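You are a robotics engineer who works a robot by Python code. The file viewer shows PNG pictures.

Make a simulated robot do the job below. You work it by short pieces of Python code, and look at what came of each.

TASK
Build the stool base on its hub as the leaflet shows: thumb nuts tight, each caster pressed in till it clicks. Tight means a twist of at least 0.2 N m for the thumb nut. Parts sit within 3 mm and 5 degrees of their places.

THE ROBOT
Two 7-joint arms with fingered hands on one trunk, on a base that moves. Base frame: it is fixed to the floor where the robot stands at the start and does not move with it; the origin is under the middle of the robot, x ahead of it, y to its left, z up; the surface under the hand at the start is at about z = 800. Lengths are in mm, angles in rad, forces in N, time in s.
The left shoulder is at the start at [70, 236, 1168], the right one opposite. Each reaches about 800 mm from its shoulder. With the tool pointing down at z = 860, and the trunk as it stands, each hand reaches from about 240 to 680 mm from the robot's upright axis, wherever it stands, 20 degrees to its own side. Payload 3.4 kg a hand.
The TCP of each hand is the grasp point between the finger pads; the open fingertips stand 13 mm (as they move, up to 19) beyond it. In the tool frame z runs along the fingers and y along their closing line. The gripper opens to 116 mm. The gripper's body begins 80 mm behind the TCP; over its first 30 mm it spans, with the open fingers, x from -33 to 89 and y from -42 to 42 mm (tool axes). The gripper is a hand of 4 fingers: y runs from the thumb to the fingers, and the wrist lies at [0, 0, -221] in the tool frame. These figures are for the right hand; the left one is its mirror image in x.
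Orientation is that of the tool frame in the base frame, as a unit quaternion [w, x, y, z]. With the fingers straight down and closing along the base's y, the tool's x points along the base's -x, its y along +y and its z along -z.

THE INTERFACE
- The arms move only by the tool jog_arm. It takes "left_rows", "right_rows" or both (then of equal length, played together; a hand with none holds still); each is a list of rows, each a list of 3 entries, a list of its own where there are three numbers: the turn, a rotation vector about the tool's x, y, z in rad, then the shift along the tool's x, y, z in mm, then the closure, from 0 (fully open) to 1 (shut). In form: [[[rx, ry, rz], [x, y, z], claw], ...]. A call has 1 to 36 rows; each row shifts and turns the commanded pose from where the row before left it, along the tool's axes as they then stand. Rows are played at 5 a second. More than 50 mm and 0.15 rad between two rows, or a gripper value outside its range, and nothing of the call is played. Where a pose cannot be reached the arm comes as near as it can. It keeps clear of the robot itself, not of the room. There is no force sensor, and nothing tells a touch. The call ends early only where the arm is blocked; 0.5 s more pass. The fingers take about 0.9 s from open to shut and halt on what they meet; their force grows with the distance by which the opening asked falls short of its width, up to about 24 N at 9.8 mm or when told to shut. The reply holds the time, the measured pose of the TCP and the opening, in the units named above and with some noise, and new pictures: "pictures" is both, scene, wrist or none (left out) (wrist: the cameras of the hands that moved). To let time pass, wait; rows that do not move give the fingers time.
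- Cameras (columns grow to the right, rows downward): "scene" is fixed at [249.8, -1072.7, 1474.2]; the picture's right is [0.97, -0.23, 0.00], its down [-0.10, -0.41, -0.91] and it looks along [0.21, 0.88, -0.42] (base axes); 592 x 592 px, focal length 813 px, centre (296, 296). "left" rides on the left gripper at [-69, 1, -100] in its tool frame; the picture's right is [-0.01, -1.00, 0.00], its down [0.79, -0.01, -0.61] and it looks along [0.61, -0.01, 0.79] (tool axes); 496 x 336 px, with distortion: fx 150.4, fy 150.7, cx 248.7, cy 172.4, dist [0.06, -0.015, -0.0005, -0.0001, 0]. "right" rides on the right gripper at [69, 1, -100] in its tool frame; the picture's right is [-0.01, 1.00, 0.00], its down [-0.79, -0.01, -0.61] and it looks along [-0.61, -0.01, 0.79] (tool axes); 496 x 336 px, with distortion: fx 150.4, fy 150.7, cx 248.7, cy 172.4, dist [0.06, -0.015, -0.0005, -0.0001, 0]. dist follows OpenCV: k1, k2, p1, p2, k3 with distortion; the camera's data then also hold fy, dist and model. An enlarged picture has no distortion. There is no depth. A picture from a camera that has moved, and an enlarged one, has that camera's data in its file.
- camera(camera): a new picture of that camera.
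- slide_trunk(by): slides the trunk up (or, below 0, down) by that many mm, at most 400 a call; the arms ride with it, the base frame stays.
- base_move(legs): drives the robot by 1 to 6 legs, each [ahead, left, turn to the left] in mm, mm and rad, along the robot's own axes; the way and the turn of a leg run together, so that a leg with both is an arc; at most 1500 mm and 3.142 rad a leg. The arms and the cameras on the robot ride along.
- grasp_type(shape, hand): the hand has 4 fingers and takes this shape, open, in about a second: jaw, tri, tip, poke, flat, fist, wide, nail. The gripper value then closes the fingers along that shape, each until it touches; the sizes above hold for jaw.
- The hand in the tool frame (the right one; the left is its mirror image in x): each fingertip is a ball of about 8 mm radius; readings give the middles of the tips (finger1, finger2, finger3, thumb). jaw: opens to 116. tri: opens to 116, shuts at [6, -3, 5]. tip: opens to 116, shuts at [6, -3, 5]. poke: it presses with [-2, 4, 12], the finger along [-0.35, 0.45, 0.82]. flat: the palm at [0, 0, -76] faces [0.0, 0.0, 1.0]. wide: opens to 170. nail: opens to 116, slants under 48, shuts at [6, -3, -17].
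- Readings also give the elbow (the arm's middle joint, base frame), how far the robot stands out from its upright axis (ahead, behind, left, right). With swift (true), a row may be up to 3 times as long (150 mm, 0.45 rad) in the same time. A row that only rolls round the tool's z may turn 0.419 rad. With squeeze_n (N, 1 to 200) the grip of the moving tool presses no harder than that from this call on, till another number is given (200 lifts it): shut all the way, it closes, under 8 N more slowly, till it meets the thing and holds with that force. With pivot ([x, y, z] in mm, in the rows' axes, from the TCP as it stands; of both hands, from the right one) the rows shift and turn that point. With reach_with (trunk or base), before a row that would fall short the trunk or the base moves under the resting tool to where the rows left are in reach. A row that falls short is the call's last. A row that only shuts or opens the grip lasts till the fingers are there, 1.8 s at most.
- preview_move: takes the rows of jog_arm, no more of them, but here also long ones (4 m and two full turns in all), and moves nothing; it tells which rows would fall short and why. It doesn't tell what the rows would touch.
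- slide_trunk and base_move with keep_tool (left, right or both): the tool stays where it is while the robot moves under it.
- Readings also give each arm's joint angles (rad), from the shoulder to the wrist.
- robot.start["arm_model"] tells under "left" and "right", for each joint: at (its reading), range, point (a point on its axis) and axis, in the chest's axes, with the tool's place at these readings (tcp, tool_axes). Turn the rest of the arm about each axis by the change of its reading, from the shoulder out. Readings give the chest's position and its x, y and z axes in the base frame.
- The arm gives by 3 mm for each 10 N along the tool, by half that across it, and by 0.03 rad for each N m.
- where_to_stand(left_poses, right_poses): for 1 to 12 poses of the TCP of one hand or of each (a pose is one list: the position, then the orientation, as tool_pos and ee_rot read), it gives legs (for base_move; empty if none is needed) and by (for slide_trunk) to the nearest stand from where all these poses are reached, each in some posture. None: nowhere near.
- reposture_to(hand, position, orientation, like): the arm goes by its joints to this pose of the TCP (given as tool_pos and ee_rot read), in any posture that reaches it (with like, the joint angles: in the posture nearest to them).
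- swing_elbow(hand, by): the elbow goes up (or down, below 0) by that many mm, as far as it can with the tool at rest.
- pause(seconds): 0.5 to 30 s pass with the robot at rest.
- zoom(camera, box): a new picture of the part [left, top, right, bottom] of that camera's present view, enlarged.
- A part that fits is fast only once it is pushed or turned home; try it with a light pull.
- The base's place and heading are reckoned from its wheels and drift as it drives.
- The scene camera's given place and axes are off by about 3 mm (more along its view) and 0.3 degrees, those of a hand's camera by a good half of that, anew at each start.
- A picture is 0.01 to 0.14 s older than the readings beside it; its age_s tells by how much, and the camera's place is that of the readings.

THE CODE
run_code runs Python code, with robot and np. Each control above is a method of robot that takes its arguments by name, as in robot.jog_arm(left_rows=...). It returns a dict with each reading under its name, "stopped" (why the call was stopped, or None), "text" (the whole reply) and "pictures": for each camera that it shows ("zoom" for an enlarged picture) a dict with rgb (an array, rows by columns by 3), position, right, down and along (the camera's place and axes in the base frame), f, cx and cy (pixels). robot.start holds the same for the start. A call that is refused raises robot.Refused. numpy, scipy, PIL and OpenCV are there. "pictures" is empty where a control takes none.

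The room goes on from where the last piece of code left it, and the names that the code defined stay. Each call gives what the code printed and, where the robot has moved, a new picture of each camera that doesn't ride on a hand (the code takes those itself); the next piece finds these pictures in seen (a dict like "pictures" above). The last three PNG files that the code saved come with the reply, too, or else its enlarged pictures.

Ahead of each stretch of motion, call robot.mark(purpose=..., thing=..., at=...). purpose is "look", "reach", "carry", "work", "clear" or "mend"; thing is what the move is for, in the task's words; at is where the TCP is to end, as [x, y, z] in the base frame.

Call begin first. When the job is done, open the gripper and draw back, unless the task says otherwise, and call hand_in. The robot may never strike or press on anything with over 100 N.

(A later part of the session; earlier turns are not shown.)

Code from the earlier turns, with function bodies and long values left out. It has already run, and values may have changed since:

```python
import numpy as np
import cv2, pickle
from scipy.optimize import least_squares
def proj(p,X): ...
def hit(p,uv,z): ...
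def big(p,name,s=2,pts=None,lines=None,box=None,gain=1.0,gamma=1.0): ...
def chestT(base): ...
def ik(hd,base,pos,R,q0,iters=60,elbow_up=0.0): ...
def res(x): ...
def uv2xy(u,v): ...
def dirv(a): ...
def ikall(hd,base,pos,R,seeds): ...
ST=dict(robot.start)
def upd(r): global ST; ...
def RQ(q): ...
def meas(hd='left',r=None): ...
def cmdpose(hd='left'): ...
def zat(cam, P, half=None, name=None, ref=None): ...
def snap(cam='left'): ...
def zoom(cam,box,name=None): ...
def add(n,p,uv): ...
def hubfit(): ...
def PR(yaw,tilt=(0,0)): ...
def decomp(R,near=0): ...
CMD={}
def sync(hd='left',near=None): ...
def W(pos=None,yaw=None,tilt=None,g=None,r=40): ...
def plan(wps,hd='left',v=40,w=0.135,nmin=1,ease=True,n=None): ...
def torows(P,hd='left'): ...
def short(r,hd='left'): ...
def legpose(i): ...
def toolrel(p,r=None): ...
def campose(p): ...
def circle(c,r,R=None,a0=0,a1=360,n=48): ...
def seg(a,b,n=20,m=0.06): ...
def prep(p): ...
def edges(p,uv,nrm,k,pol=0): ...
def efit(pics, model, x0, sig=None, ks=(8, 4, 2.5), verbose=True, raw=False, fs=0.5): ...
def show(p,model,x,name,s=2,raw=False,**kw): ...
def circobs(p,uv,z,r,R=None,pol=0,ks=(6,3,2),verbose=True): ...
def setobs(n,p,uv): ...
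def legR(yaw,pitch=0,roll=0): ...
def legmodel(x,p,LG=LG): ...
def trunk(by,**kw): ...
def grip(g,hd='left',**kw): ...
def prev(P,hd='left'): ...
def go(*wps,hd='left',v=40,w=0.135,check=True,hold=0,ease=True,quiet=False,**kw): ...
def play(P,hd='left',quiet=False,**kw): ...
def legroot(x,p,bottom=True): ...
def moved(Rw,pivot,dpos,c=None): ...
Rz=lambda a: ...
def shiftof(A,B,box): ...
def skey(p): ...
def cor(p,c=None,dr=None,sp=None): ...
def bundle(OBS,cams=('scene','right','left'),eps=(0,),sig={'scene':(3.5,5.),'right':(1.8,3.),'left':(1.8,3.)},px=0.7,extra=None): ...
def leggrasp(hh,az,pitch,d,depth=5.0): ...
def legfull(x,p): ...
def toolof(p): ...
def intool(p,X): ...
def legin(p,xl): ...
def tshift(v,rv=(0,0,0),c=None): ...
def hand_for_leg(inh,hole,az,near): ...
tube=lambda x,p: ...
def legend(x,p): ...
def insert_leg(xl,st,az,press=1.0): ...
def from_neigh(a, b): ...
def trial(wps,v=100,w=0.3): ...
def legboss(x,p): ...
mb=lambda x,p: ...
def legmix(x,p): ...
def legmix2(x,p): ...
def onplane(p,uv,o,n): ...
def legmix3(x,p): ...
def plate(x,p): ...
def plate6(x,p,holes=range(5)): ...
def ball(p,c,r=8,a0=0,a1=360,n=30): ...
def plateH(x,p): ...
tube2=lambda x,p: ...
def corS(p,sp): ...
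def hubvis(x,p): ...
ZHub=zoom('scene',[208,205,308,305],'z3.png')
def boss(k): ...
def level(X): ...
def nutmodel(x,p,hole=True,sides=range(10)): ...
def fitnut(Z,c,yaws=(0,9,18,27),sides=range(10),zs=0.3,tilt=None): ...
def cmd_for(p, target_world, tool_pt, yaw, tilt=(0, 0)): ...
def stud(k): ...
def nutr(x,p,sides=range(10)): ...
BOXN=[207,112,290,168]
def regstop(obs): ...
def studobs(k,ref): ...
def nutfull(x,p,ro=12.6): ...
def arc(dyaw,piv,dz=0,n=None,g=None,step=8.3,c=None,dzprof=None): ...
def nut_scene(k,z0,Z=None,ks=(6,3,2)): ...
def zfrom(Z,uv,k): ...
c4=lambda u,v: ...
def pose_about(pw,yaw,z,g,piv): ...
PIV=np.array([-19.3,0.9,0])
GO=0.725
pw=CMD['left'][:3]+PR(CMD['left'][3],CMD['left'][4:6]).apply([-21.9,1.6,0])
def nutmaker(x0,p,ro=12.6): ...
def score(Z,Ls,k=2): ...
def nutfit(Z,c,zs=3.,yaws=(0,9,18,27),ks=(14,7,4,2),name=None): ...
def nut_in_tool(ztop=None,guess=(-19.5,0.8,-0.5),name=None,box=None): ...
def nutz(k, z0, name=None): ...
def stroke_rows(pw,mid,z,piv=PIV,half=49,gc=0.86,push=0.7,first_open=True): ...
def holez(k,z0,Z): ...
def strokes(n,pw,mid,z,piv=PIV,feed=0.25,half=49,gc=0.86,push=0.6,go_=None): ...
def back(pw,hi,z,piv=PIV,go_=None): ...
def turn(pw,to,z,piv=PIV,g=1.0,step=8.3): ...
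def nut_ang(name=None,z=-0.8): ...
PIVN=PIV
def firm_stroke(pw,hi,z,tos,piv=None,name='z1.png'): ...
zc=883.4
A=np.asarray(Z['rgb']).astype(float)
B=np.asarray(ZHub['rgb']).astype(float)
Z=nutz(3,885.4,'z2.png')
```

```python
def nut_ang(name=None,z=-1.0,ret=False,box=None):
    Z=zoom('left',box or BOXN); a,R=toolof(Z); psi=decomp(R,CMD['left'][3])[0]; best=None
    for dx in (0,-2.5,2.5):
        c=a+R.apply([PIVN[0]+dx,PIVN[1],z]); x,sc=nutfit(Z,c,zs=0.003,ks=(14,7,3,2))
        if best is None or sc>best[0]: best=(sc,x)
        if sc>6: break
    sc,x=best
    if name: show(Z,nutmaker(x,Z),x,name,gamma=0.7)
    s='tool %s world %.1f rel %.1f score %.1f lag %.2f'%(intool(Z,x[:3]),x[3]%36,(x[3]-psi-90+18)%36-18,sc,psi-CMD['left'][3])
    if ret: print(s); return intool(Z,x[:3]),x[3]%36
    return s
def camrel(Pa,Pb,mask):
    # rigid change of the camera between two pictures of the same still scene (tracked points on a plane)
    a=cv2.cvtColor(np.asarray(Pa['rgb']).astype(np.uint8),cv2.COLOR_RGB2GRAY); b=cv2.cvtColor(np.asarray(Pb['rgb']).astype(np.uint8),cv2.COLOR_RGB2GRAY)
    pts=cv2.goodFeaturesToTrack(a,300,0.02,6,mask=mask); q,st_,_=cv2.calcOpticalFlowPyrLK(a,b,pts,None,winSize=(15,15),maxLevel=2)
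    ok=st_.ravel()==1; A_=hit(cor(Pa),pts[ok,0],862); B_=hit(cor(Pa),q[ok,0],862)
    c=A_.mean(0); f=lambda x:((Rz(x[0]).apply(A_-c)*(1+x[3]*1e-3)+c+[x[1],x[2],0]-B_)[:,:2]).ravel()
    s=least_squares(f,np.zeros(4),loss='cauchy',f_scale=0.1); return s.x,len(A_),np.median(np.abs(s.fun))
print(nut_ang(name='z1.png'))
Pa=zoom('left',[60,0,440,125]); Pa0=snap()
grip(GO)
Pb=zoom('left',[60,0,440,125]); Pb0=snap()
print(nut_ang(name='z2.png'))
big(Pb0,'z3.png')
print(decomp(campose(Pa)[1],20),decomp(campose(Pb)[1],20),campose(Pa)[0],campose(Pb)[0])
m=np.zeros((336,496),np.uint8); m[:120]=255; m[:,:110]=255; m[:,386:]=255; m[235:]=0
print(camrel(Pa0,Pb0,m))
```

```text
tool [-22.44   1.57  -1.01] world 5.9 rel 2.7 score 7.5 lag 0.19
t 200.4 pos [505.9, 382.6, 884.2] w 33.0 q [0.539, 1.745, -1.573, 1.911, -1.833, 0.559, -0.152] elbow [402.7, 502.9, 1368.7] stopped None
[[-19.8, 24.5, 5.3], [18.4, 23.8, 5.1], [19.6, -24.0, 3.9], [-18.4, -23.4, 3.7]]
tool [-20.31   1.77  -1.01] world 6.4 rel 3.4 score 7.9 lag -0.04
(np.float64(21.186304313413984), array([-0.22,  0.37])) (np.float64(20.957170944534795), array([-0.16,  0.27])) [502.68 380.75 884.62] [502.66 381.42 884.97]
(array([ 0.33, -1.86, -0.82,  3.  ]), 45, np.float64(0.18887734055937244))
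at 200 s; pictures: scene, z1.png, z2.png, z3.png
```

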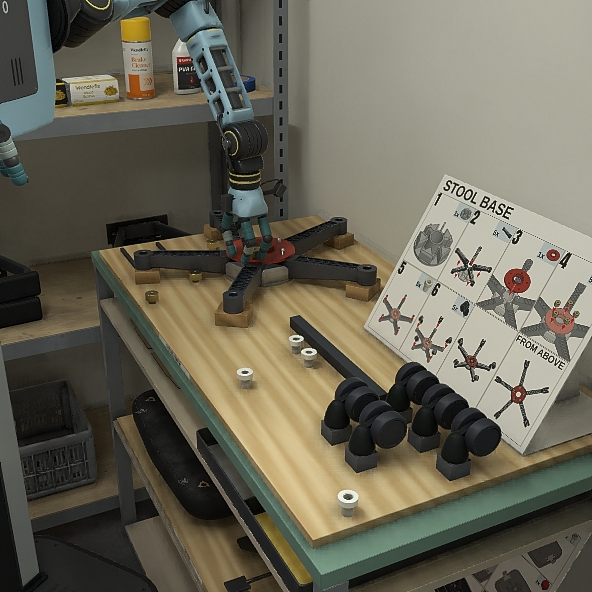

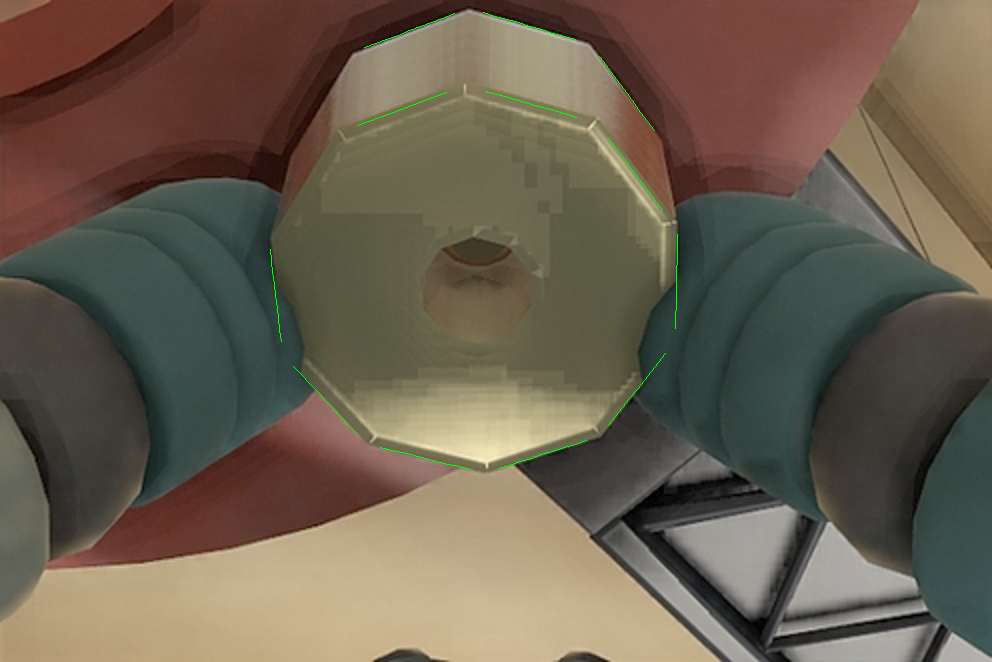

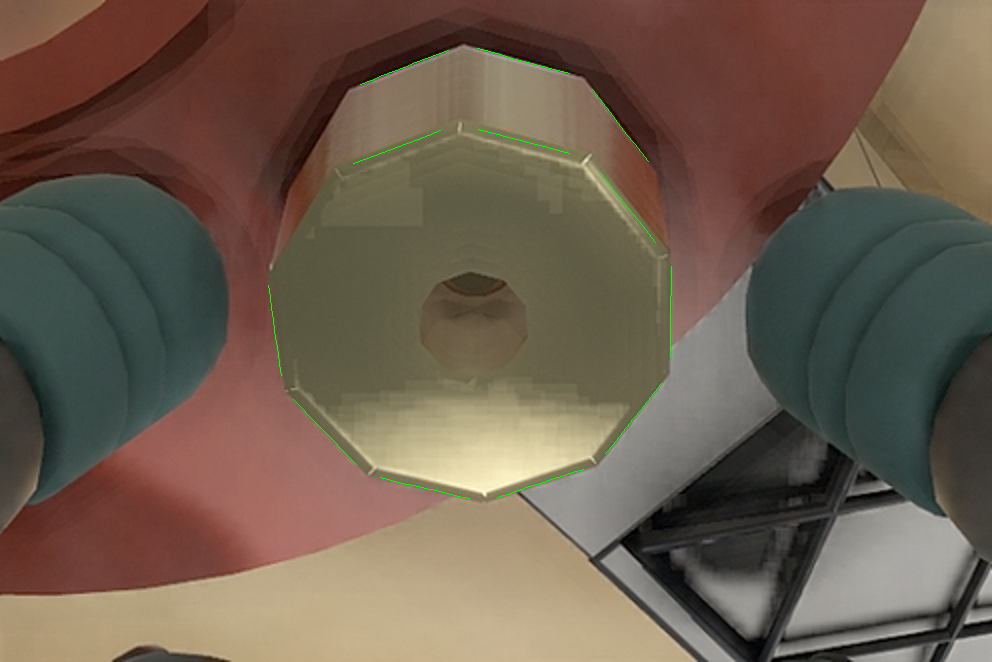

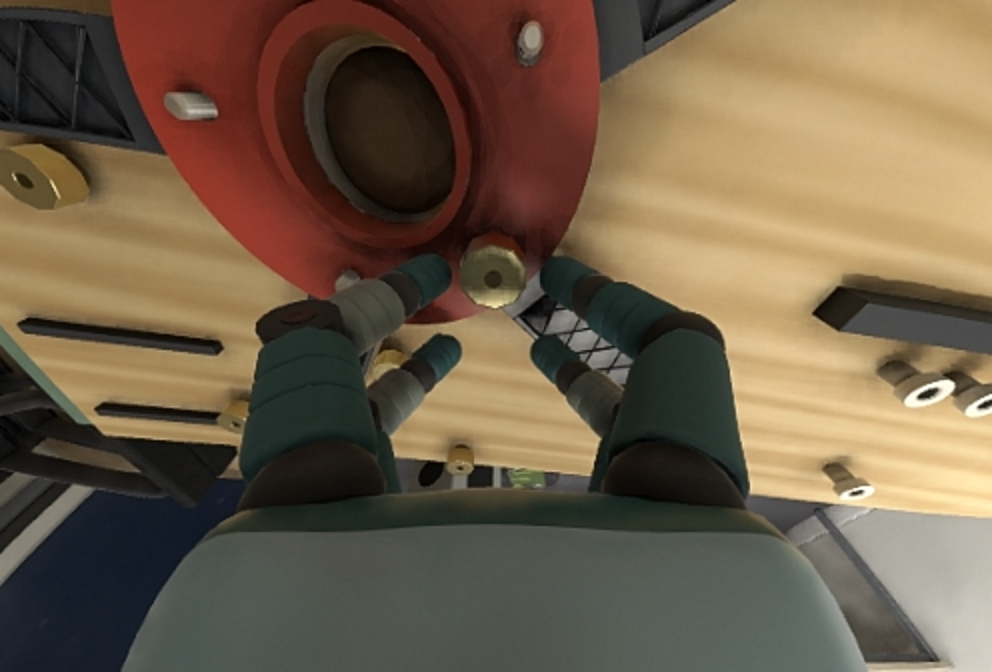

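```python
pw=CMD['left'][:3]+PR(CMD['left'][3]).apply([-20.3,1.77,0]); print(pw)
PIV=np.array([-18.6,1.0,0]); PIVN=PIV
zc=882.2
P=[pose_about(pw,y,zc,GO,PIV) for y in (30,53,76,96,96)]; a=pose_about(pw,96,zc,1.0,PIV)
play(np.array(P+[a]*4),swift=True,quiet=True); print('start',nut_ang(z=-2.3))
for to in (76,56,36):
    P=turn(pw,to,zc,PIV,step=7); play(np.array(P),quiet=True); print(to,nut_ang(name='z1.png',z=-2.3),ST['left_fingertips'][0],ST['left_fingertips'][3],ST['left_joint angles'][6])
Z=zoom('scene',[208,205,308,305]); A=np.asarray(Z['rgb']).astype(float); B=np.asarray(ZHub['rgb']).astype(float); big(Z,'z2.png')
print('hub shift px',shiftof(A,B,(330,350,480,470)),'boss3',shiftof(A,B,(80,500,220,590)),'boss1',shiftof(A,B,(0,25,110,130)))
```

```text
[525.26 393.32 883.  ]
start tool [-17.6    2.05  -2.3 ] world 6.5 rel 0.2 score 8.3 lag 0.28
76 tool [-18.45   1.88  -2.3 ] world 2.2 rel 15.9 score 8.1 lag 0.29 [-19.0, 18.0, 4.4] [-18.9, -15.1, 2.9] 0.798
56 tool [-18.17   1.78  -2.3 ] world 22.9 rel -15.5 score 8.0 lag 0.42 [-19.0, 18.0, 4.4] [-18.9, -15.1, 2.9] 0.457
36 tool [-18.33   1.65  -2.3 ] world 8.9 rel -9.6 score 7.9 lag 0.44 [-19.0, 18.0, 4.4] [-19.8, -14.5, 2.7] 0.122
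hub shift px [ 0.34 -0.46] boss3 [ 1.47 -0.36] boss1 [-2.53 -0.42]
at 207 s; pictures: scene, z1.png, z2.png
```

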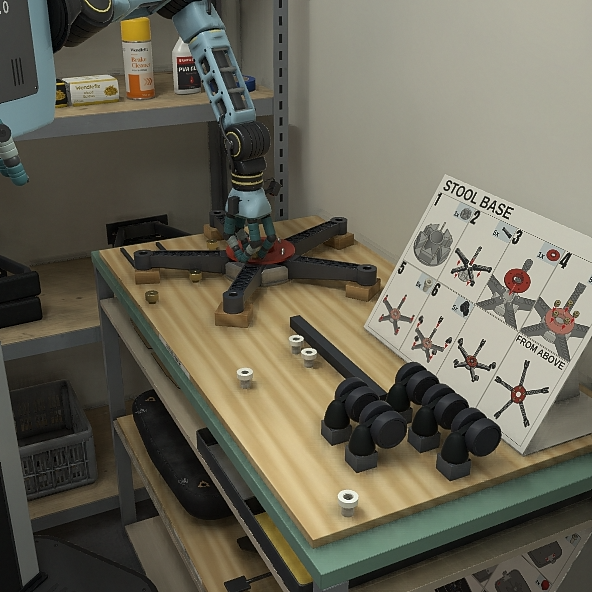

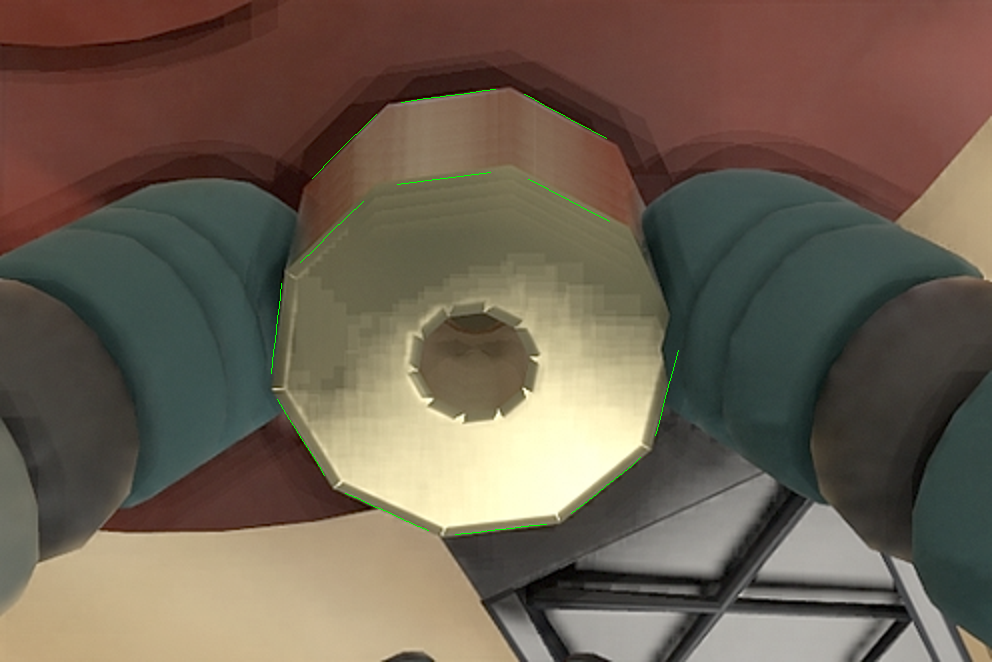

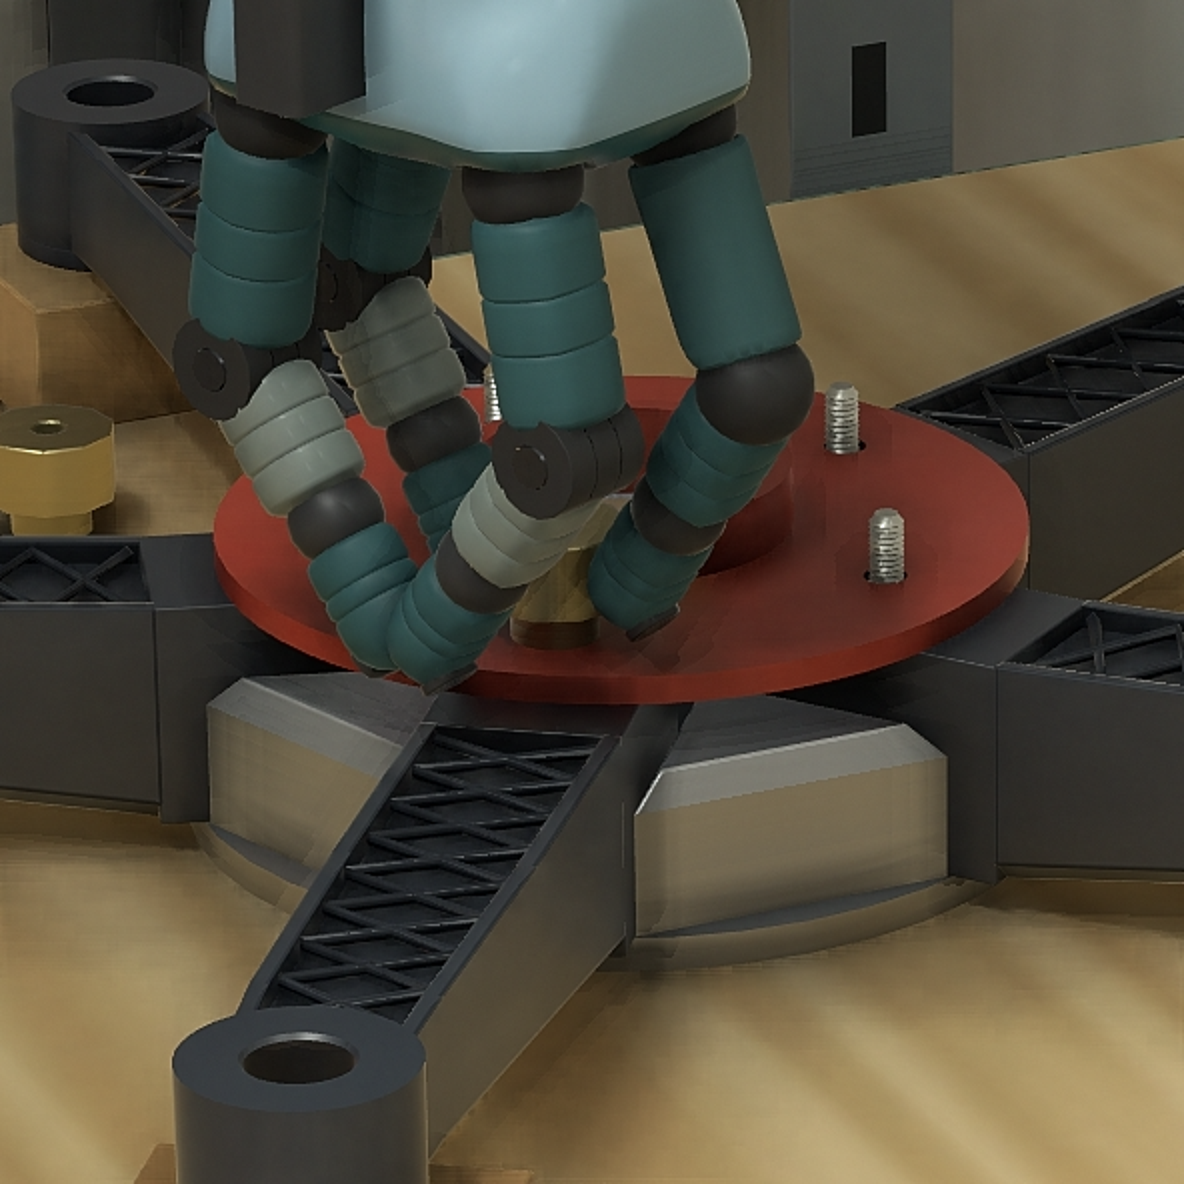

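```python
def hubpics(ks):
    ref=snap(); return [zat('left',np.array([stud(k_)+14*dirv(a) for a in range(0,360,60)]),ref=ref) for k_ in ks]
def springback(A,B):
    # the same still features (stud tips) before and after: turn of the line between them
    out=[]
    for Pa,Pb in zip(A,B):
        pass
P=turn(pw,22,zc,PIV,step=7); play(np.array(P),quiet=True); print(22,nut_ang(name='z1.png',z=-2.3))
def two_studs(ks):
    ref=snap(); X=[]
    for k_ in ks:
        Z,uv,c=studobs(k_,ref); X.append(hit(cor(Z),uv,876.5))
    a,R=toolof(Z); d=R.inv().apply(X[1]-X[0]); return np.degrees(np.arctan2(d[1],d[0])),R.inv().apply(X[0]-a),R.inv().apply(X[1]-a)
la=two_studs((4,1)); Pa0=snap()
grip(GO)
lb=two_studs((4,1)); Pb0=snap()
print(la,lb,'turn',lb[0]-la[0]); print(nut_ang(z=-2.3))
print(decomp(campose(Pa0)[1],20),decomp(campose(Pb0)[1],20))
```

```text
22 tool [-17.47   1.38  -2.29] world 34.0 rel -6.3 score 7.6 lag 0.39
stud 4 [1.48 0.07] score 8.0
stud 1 [1.65 1.48] score 6.2
t 208.9 pos [506.4, 384.1, 883.7] w 35.9 q [0.457, 1.745, -1.499, 1.906, -1.82, 0.546, -0.133] elbow [408.0, 503.4, 1368.4] stopped None
[[-19.3, 26.6, 3.7], [18.6, 21.8, 4.2], [19.3, -21.6, 3.8], [-18.8, -26.0, 4.0]]
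stud 4 [-0.93  1.59] score 7.7
stud 1 [1.29 1.06] score 1.5
(np.float64(82.90108662673529), array([-77.54, -10.33,   7.97]), array([-65.17,  88.95,   8.01])) (np.float64(83.0901128258314), array([-78.26, -10.18,   8.04]), array([-66.55,  86.47,   8.21])) turn 0.18902619909610507
tool [-18.41   1.11  -2.3 ] world 34.7 rel -5.4 score 6.0 lag 0.09
(np.float64(22.394493390949833), array([-0.1 ,  0.23])) (np.float64(22.09468553592933), array([-0.07,  0.33]))
at 209 s; pictures: scene, z1.png
```

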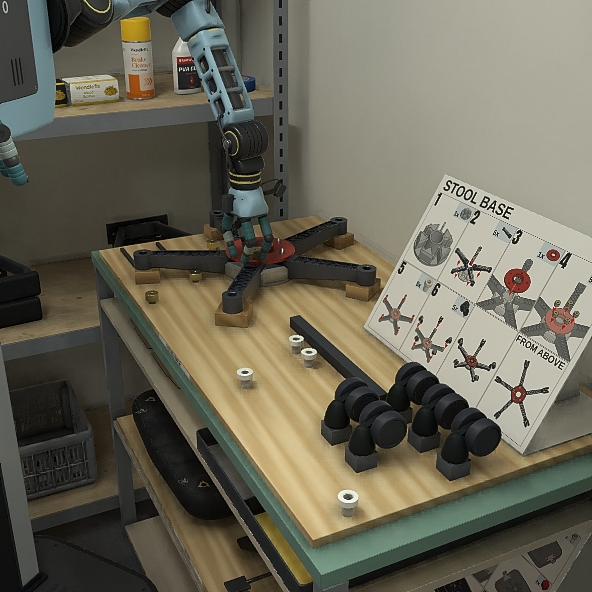

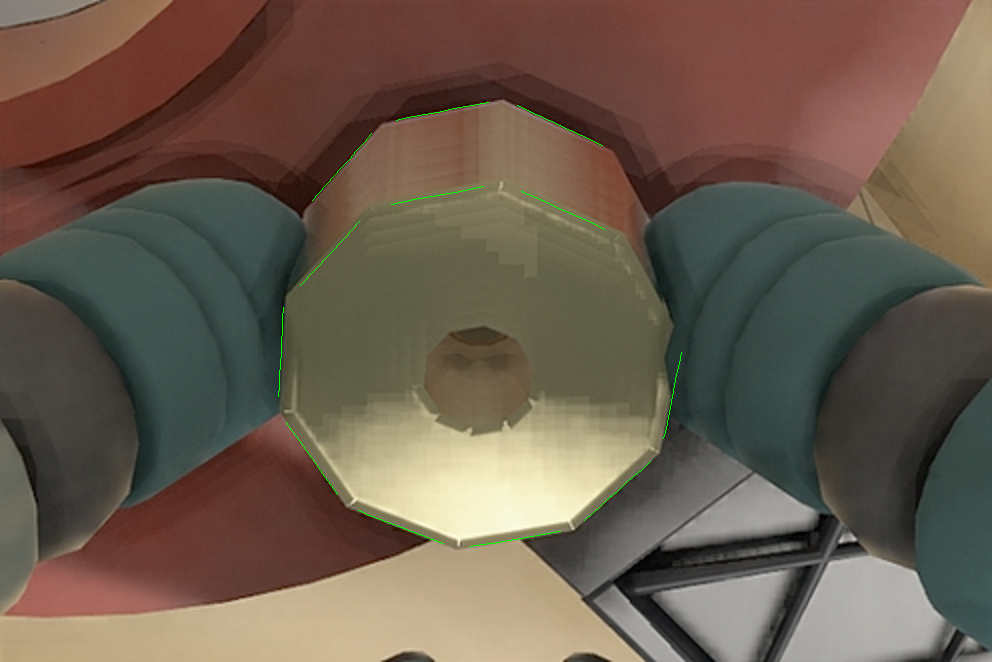

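```python
def firm(pw,hi,z,tos,piv,zt=-2.3,wait=6,step=8.3):
    c=CMD['left']; n=max(1,int(np.ceil(abs(hi-c[3])/24.5)))
    P=([np.r_[c[:6],GO]] if c[6]>GO+0.01 else [])+[pose_about(pw,c[3]+(hi-c[3])*f,z,GO,piv) for f in np.linspace(0,1,n+1)[1:]]
    a=pose_about(pw,hi,z,1.0,piv)
    play(np.array(P+[P[-1]]+[a]*wait),swift=True,quiet=True); print('start',nut_ang(z=zt),ST['left_fingertips'],ST['t'])
    for to in tos:
        P=turn(pw,to,z,piv,step=step); play(np.array(P),quiet=True); print(to,nut_ang(name='z1.png',z=zt),ST['left_fingertips'][0],ST['left_fingertips'][3],ST['t'])
PIV=np.array([-19.2,1.0,0]); PIVN=PIV
firm(pw,104,882.2,(80,56,32),PIV)
```

```text
start tool [-19.06   2.63  -2.29] world 35.2 rel -14.8 score 7.9 lag -0.07 [[-18.9, 18.8, 3.9], [19.2, 5.4, 2.5], [18.9, -4.8, 2.8], [-18.9, -15.3, 3.5]] 212.1
80 tool [-15.5    2.57  -2.3 ] world 30.4 rel 4.4 score 7.7 lag -0.01 [-19.2, 17.9, 4.0] [-20.3, -13.9, 3.0] 213.5
56 tool [-20.16   0.06  -2.29] world 31.8 rel -6.4 score 1.9 lag 0.22 [-18.3, 16.3, 2.7] [-19.9, -12.9, 2.5] 214.8
32 tool [-20.69   1.35  -2.29] world 2.8 rel -11.1 score 1.6 lag -0.01 [-19.1, 13.5, 1.8] [-19.9, -10.9, 2.4] 216.0
at 216 s; pictures: scene, z1.png
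```

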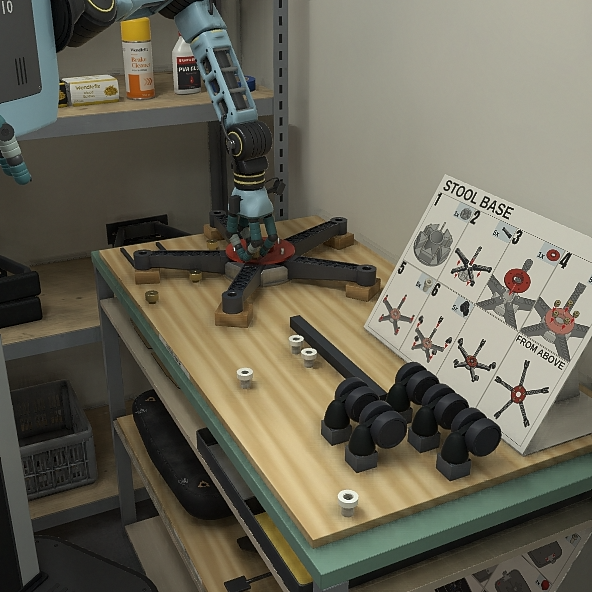

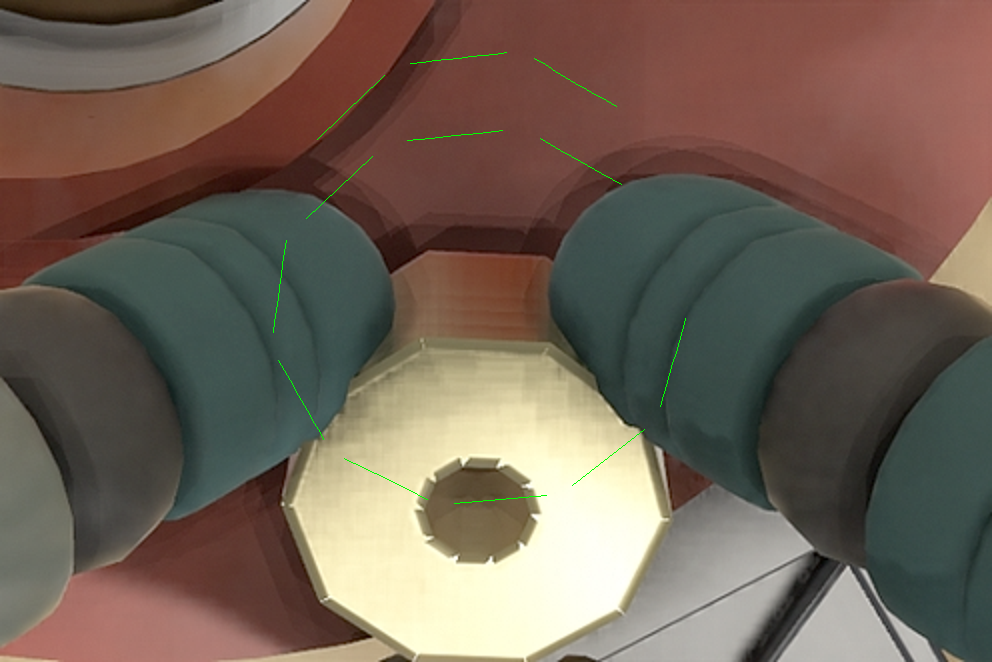

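```python
print(nut_ang(name='z3.png',z=-2.3) if False else '')
PIVN=np.array([-7.5,1,0]); BOXN2=[207,125,290,181]
print(nut_ang(z=-2.3,box=BOXN2))
grip(GO)
print(nut_ang(z=-2.3,box=BOXN2,name='z3.png')); PIVN=PIV
Z=zoom('scene',[120,195,385,340]); big(Z,'z1.png')
Z2=zoom('scene',[135,230,235,330]); big(Z2,'z2.png')
Z=zoom('scene',[208,205,308,305]); A=np.asarray(Z['rgb']).astype(float); B=np.asarray(ZHub['rgb']).astype(float)
for kk in range(5):
    Zk=zat('scene',boss(kk)[None]); uv=circobs(Zk,proj(cor(Zk),boss(kk)+[-6,-7,0])[0],870.6,19,ks=(20,10,4,2))
```

```text
tool [-8.57  1.59 -2.31] world 30.4 rel 16.5 score 3.6 lag -0.01
t 217.2 pos [508.7, 380.8, 882.5] w 33.5 q [0.496, 1.737, -1.529, 1.908, -1.847, 0.557, 0.065] elbow [408.2, 505.4, 1365.7] stopped None
[[-18.9, 24.7, 3.9], [18.7, 24.0, 4.2], [19.4, -22.4, 5.1], [-19.2, -23.7, 3.9]]
tool [-3.58  0.53 -2.3 ] world 31.5 rel 17.3 score 1.5 lag 0.21
fit [746.41 555.31  18.98] n 48 med 0.14 inl 0.96
fit [493.21 667.17  19.11] n 48 med 0.15 inl 0.85
fit [309.09 460.34  18.97] n 46 med 0.12 inl 0.96
fit [446.42 222.56  18.98] n 47 med 0.11 inl 0.89
fit [716.53 278.4   18.98] n 48 med 0.1 inl 0.96
at 217 s; pictures: scene, z3.png, z1.png, z2.png
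```

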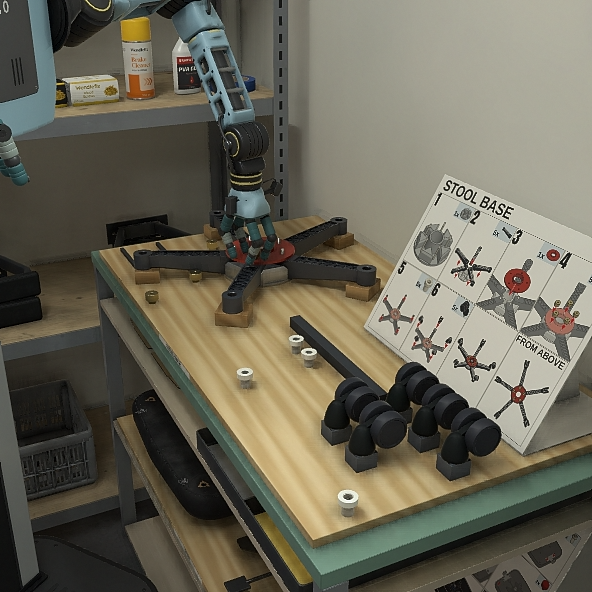

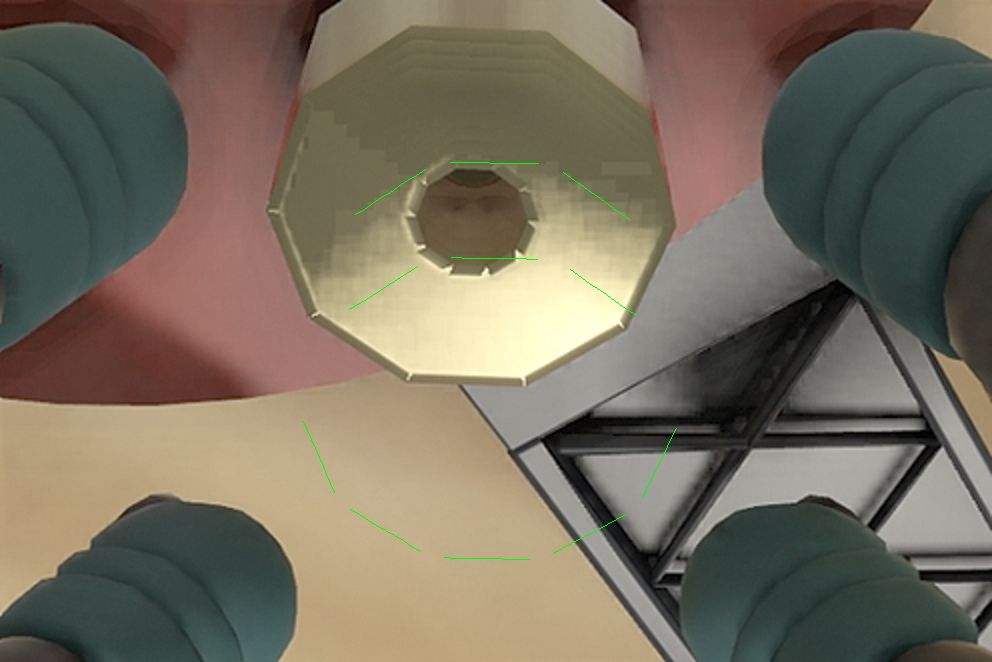

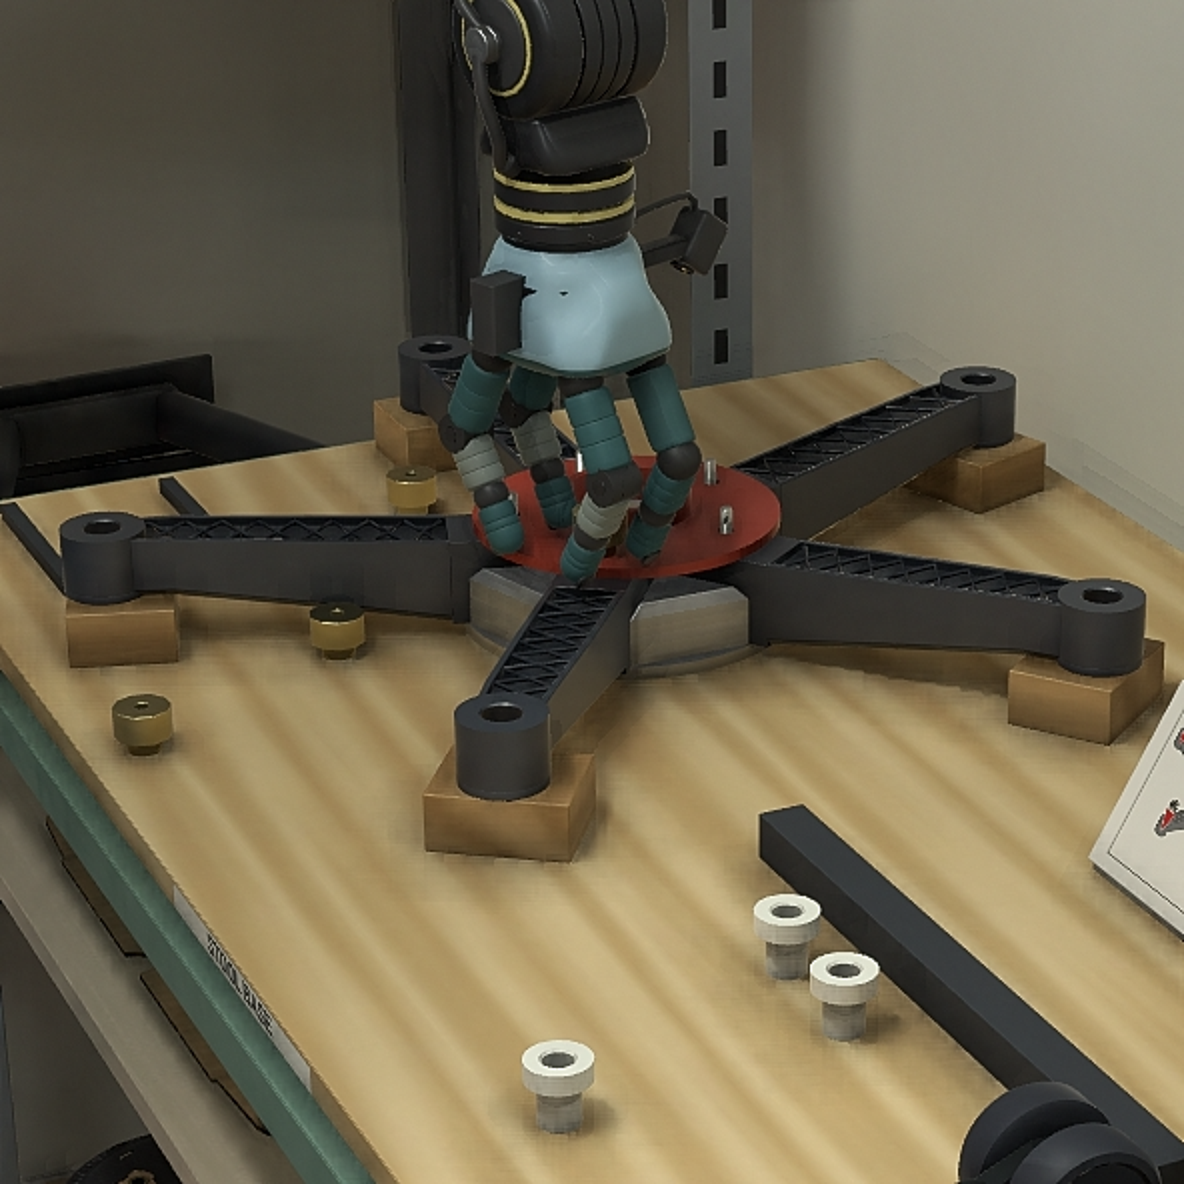

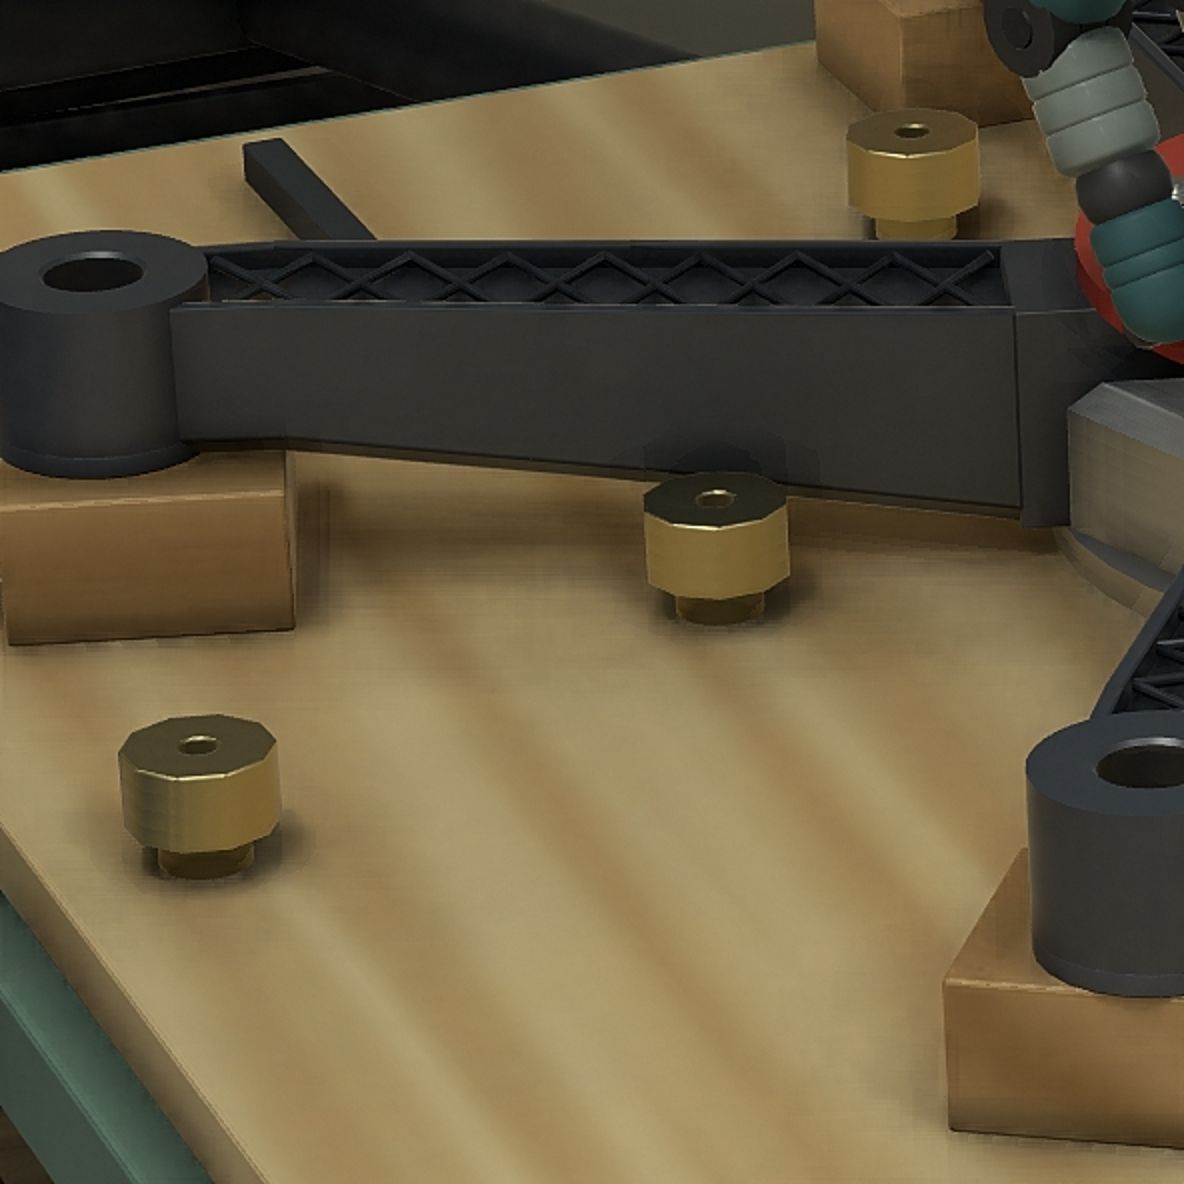

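```python
import inspect
S=snap('scene'); big(S,'s.png',2)
L=snap('left'); big(L,'l.png',2)
```

```text
at 217 s; pictures: s.png, l.png
```

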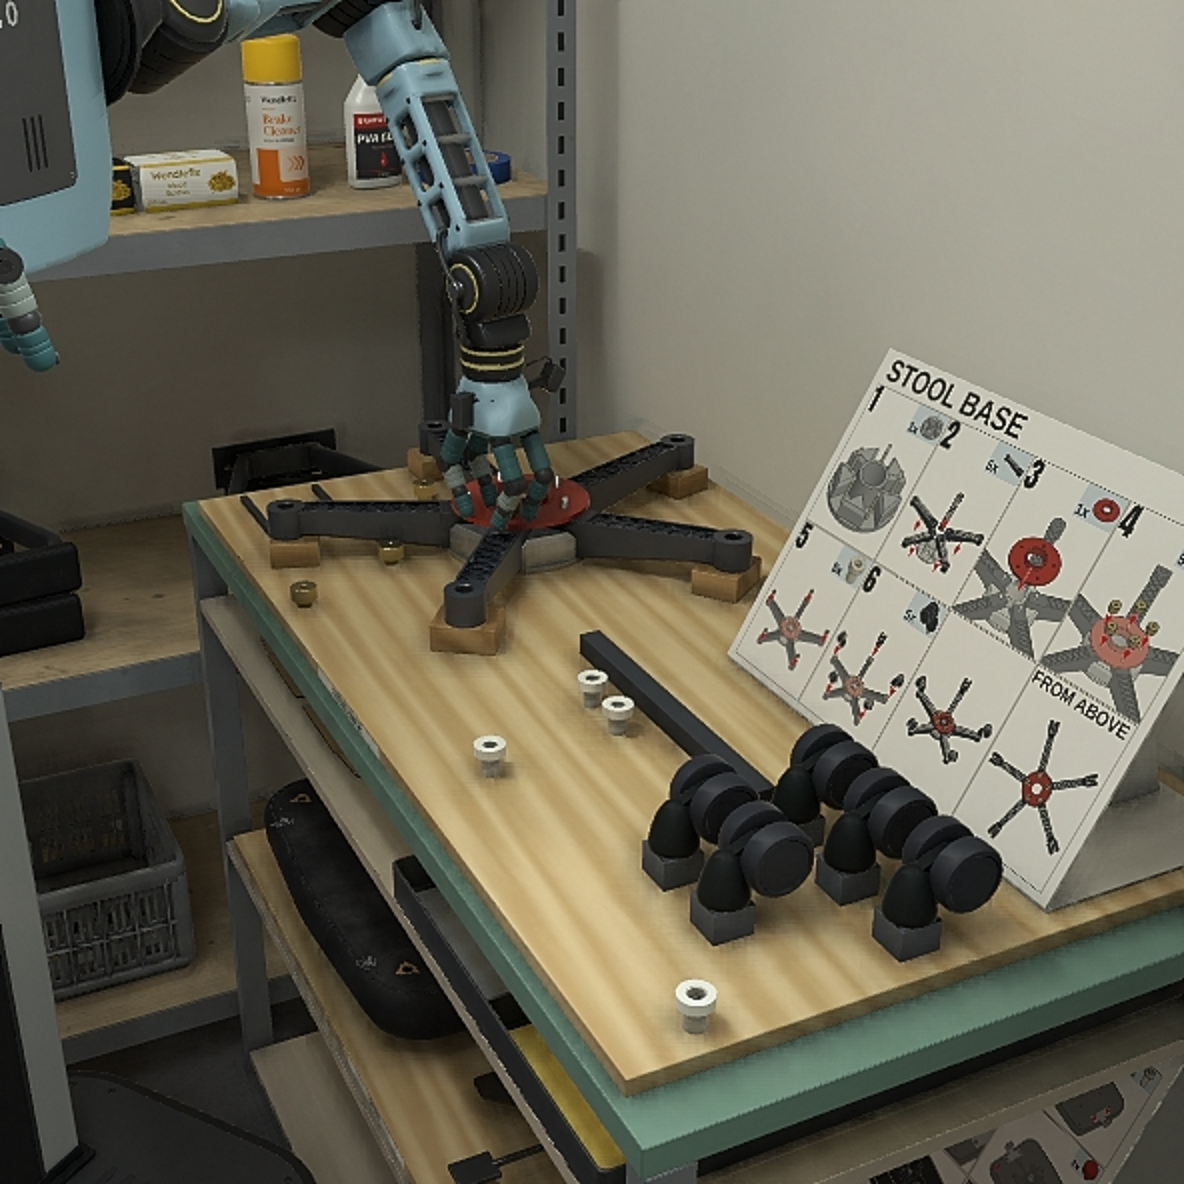

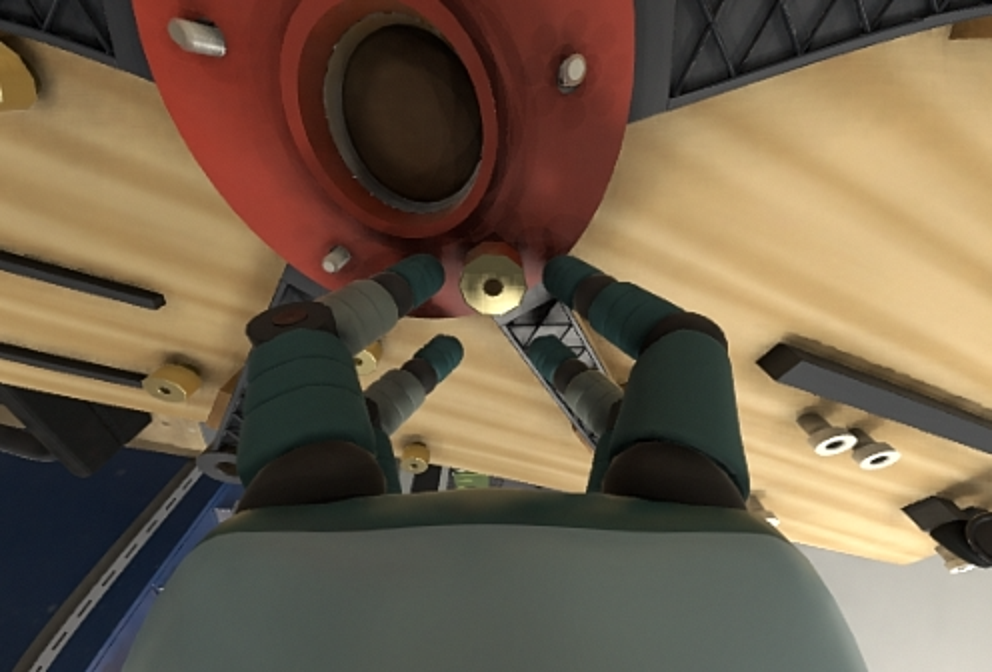

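```python
print(PIVN, PIV, GO)
for z in (-1,-2.3,-3.5):
    print(z, nut_ang(name='z1.png',z=z))
print(nut_in_tool(guess=(-18,1,-2.5)))
print(ST['text'])
```

```text
[-19.2   1.    0. ] [-19.2   1.    0. ] 0.725
-1 tool [-17.61   1.6   -1.  ] world 30.2 rel 16.0 score 5.0 lag 0.21
-2.3 tool [-17.85   1.82  -2.3 ] world 30.5 rel 16.3 score 8.3 lag 0.21
-3.5 tool [-18.58   1.86  -3.5 ] world 29.2 rel 15.0 score 4.9 lag 0.21
(array([-17.15,   1.85,  -0.09]), np.float64(30.2), np.float64(16.0), 6.4, np.float64(32.21))
t: 217.2
left_tool_pos: [508.7, 380.8, 882.5]
left_ee_rot: [0.001, -0.277, 0.961, -0.002]
left_grip_width: 33.5
left_shape: tip
left_fingertips: [[-18.9, 24.7, 3.9], [18.7, 24.0, 4.2], [19.4, -22.4, 5.1], [-19.2, -23.7, 3.9]]
left_joint angles: [0.496, 1.737, -1.529, 1.908, -1.847, 0.557, 0.065]
left_elbow: [408.2, 505.4, 1365.7]
right_tool_pos: [90.9, -248.8, 1244.9]
right_ee_rot: [0.001, 0.572, 0.82, 0.0]
right_grip_width: 115.8
right_shape: jaw
right_fingertips: [[18.8, 65.8, 4.7], [-19.4, 66.7, 5.3], [-18.7, -65.9, 4.5], [18.8, -66.4, 6.1]]
right_joint angles: [1.843, 1.312, -1.426, 2.285, 1.897, -1.827, -0.077]
right_elbow: [-199.3, -302.6, 1380.5]
left joints allow a turn about the tool's z of: [2.967, -2.967]
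trunk travel left (down, up): [-857.0, 83.0]
robot x, y, heading: [17.7, 171.1, -0.746]
stands out: [399.0, 263.0, 583.0, 557.0]
chest position: [18.0, 170.9, 1350.9]
chest axes: [[0.7357, -0.6773, -0.0015], [0.6773, 0.7357, -0.0012], [0.0019, -0.0001, 1.0]]
at 217 s; pictures: z1.png
```

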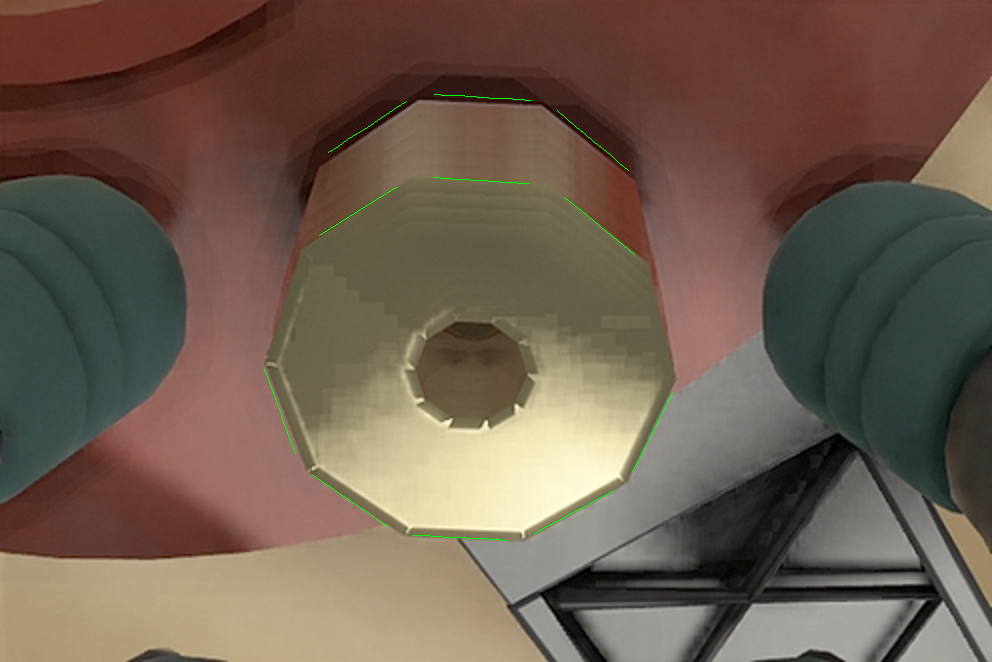

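```python
c=CMD['left']; pw3=c[:3]+PR(c[3]).apply([-17.85,1.82,0]); print(pw3)
robot.mark(purpose='work',thing='thumb nut',at=[float(x) for x in pose_about(pw3,32,882.2,1,PIV)[:3]])
firm(pw3,48.5,882.2,[],PIV,wait=10)
La=snap('left')
P=turn(pw3,32.0,882.2,PIV); r=play(np.array(P),quiet=True); Lb=snap('left')
print(nut_ang(name='z1.png',z=-2.3),ST['left_fingertips'],ST['left_grip_width'],ST['left_tool_pos'],CMD['left'],ST['t'])
ZBG1=zoom('left',[30,150,113,206]); ZBG2=zoom('left',[380,180,463,236])
```

```text
[523.69 393.3  882.2 ]
start tool [-20.57   1.16  -2.3 ] world 30.4 rel -0.2 score 8.1 lag 0.05 [[-18.8, 16.9, 3.8], [18.6, 5.3, 4.1], [18.6, -5.2, 4.9], [-19.2, -16.4, 4.4]] 220.1
tool [-19.85   1.02  -2.3 ] world 29.9 rel 15.5 score 7.8 lag 0.43 [[-18.8, 16.9, 3.8], [18.6, 5.3, 4.1], [18.6, -5.2, 4.9], [-19.2, -16.4, 4.4]] 11.9 [507.0, 380.6, 882.9] [507.93 382.28 882.2   32.     0.     0.     1.  ] 221.1
at 221 s; pictures: scene, z1.png
```

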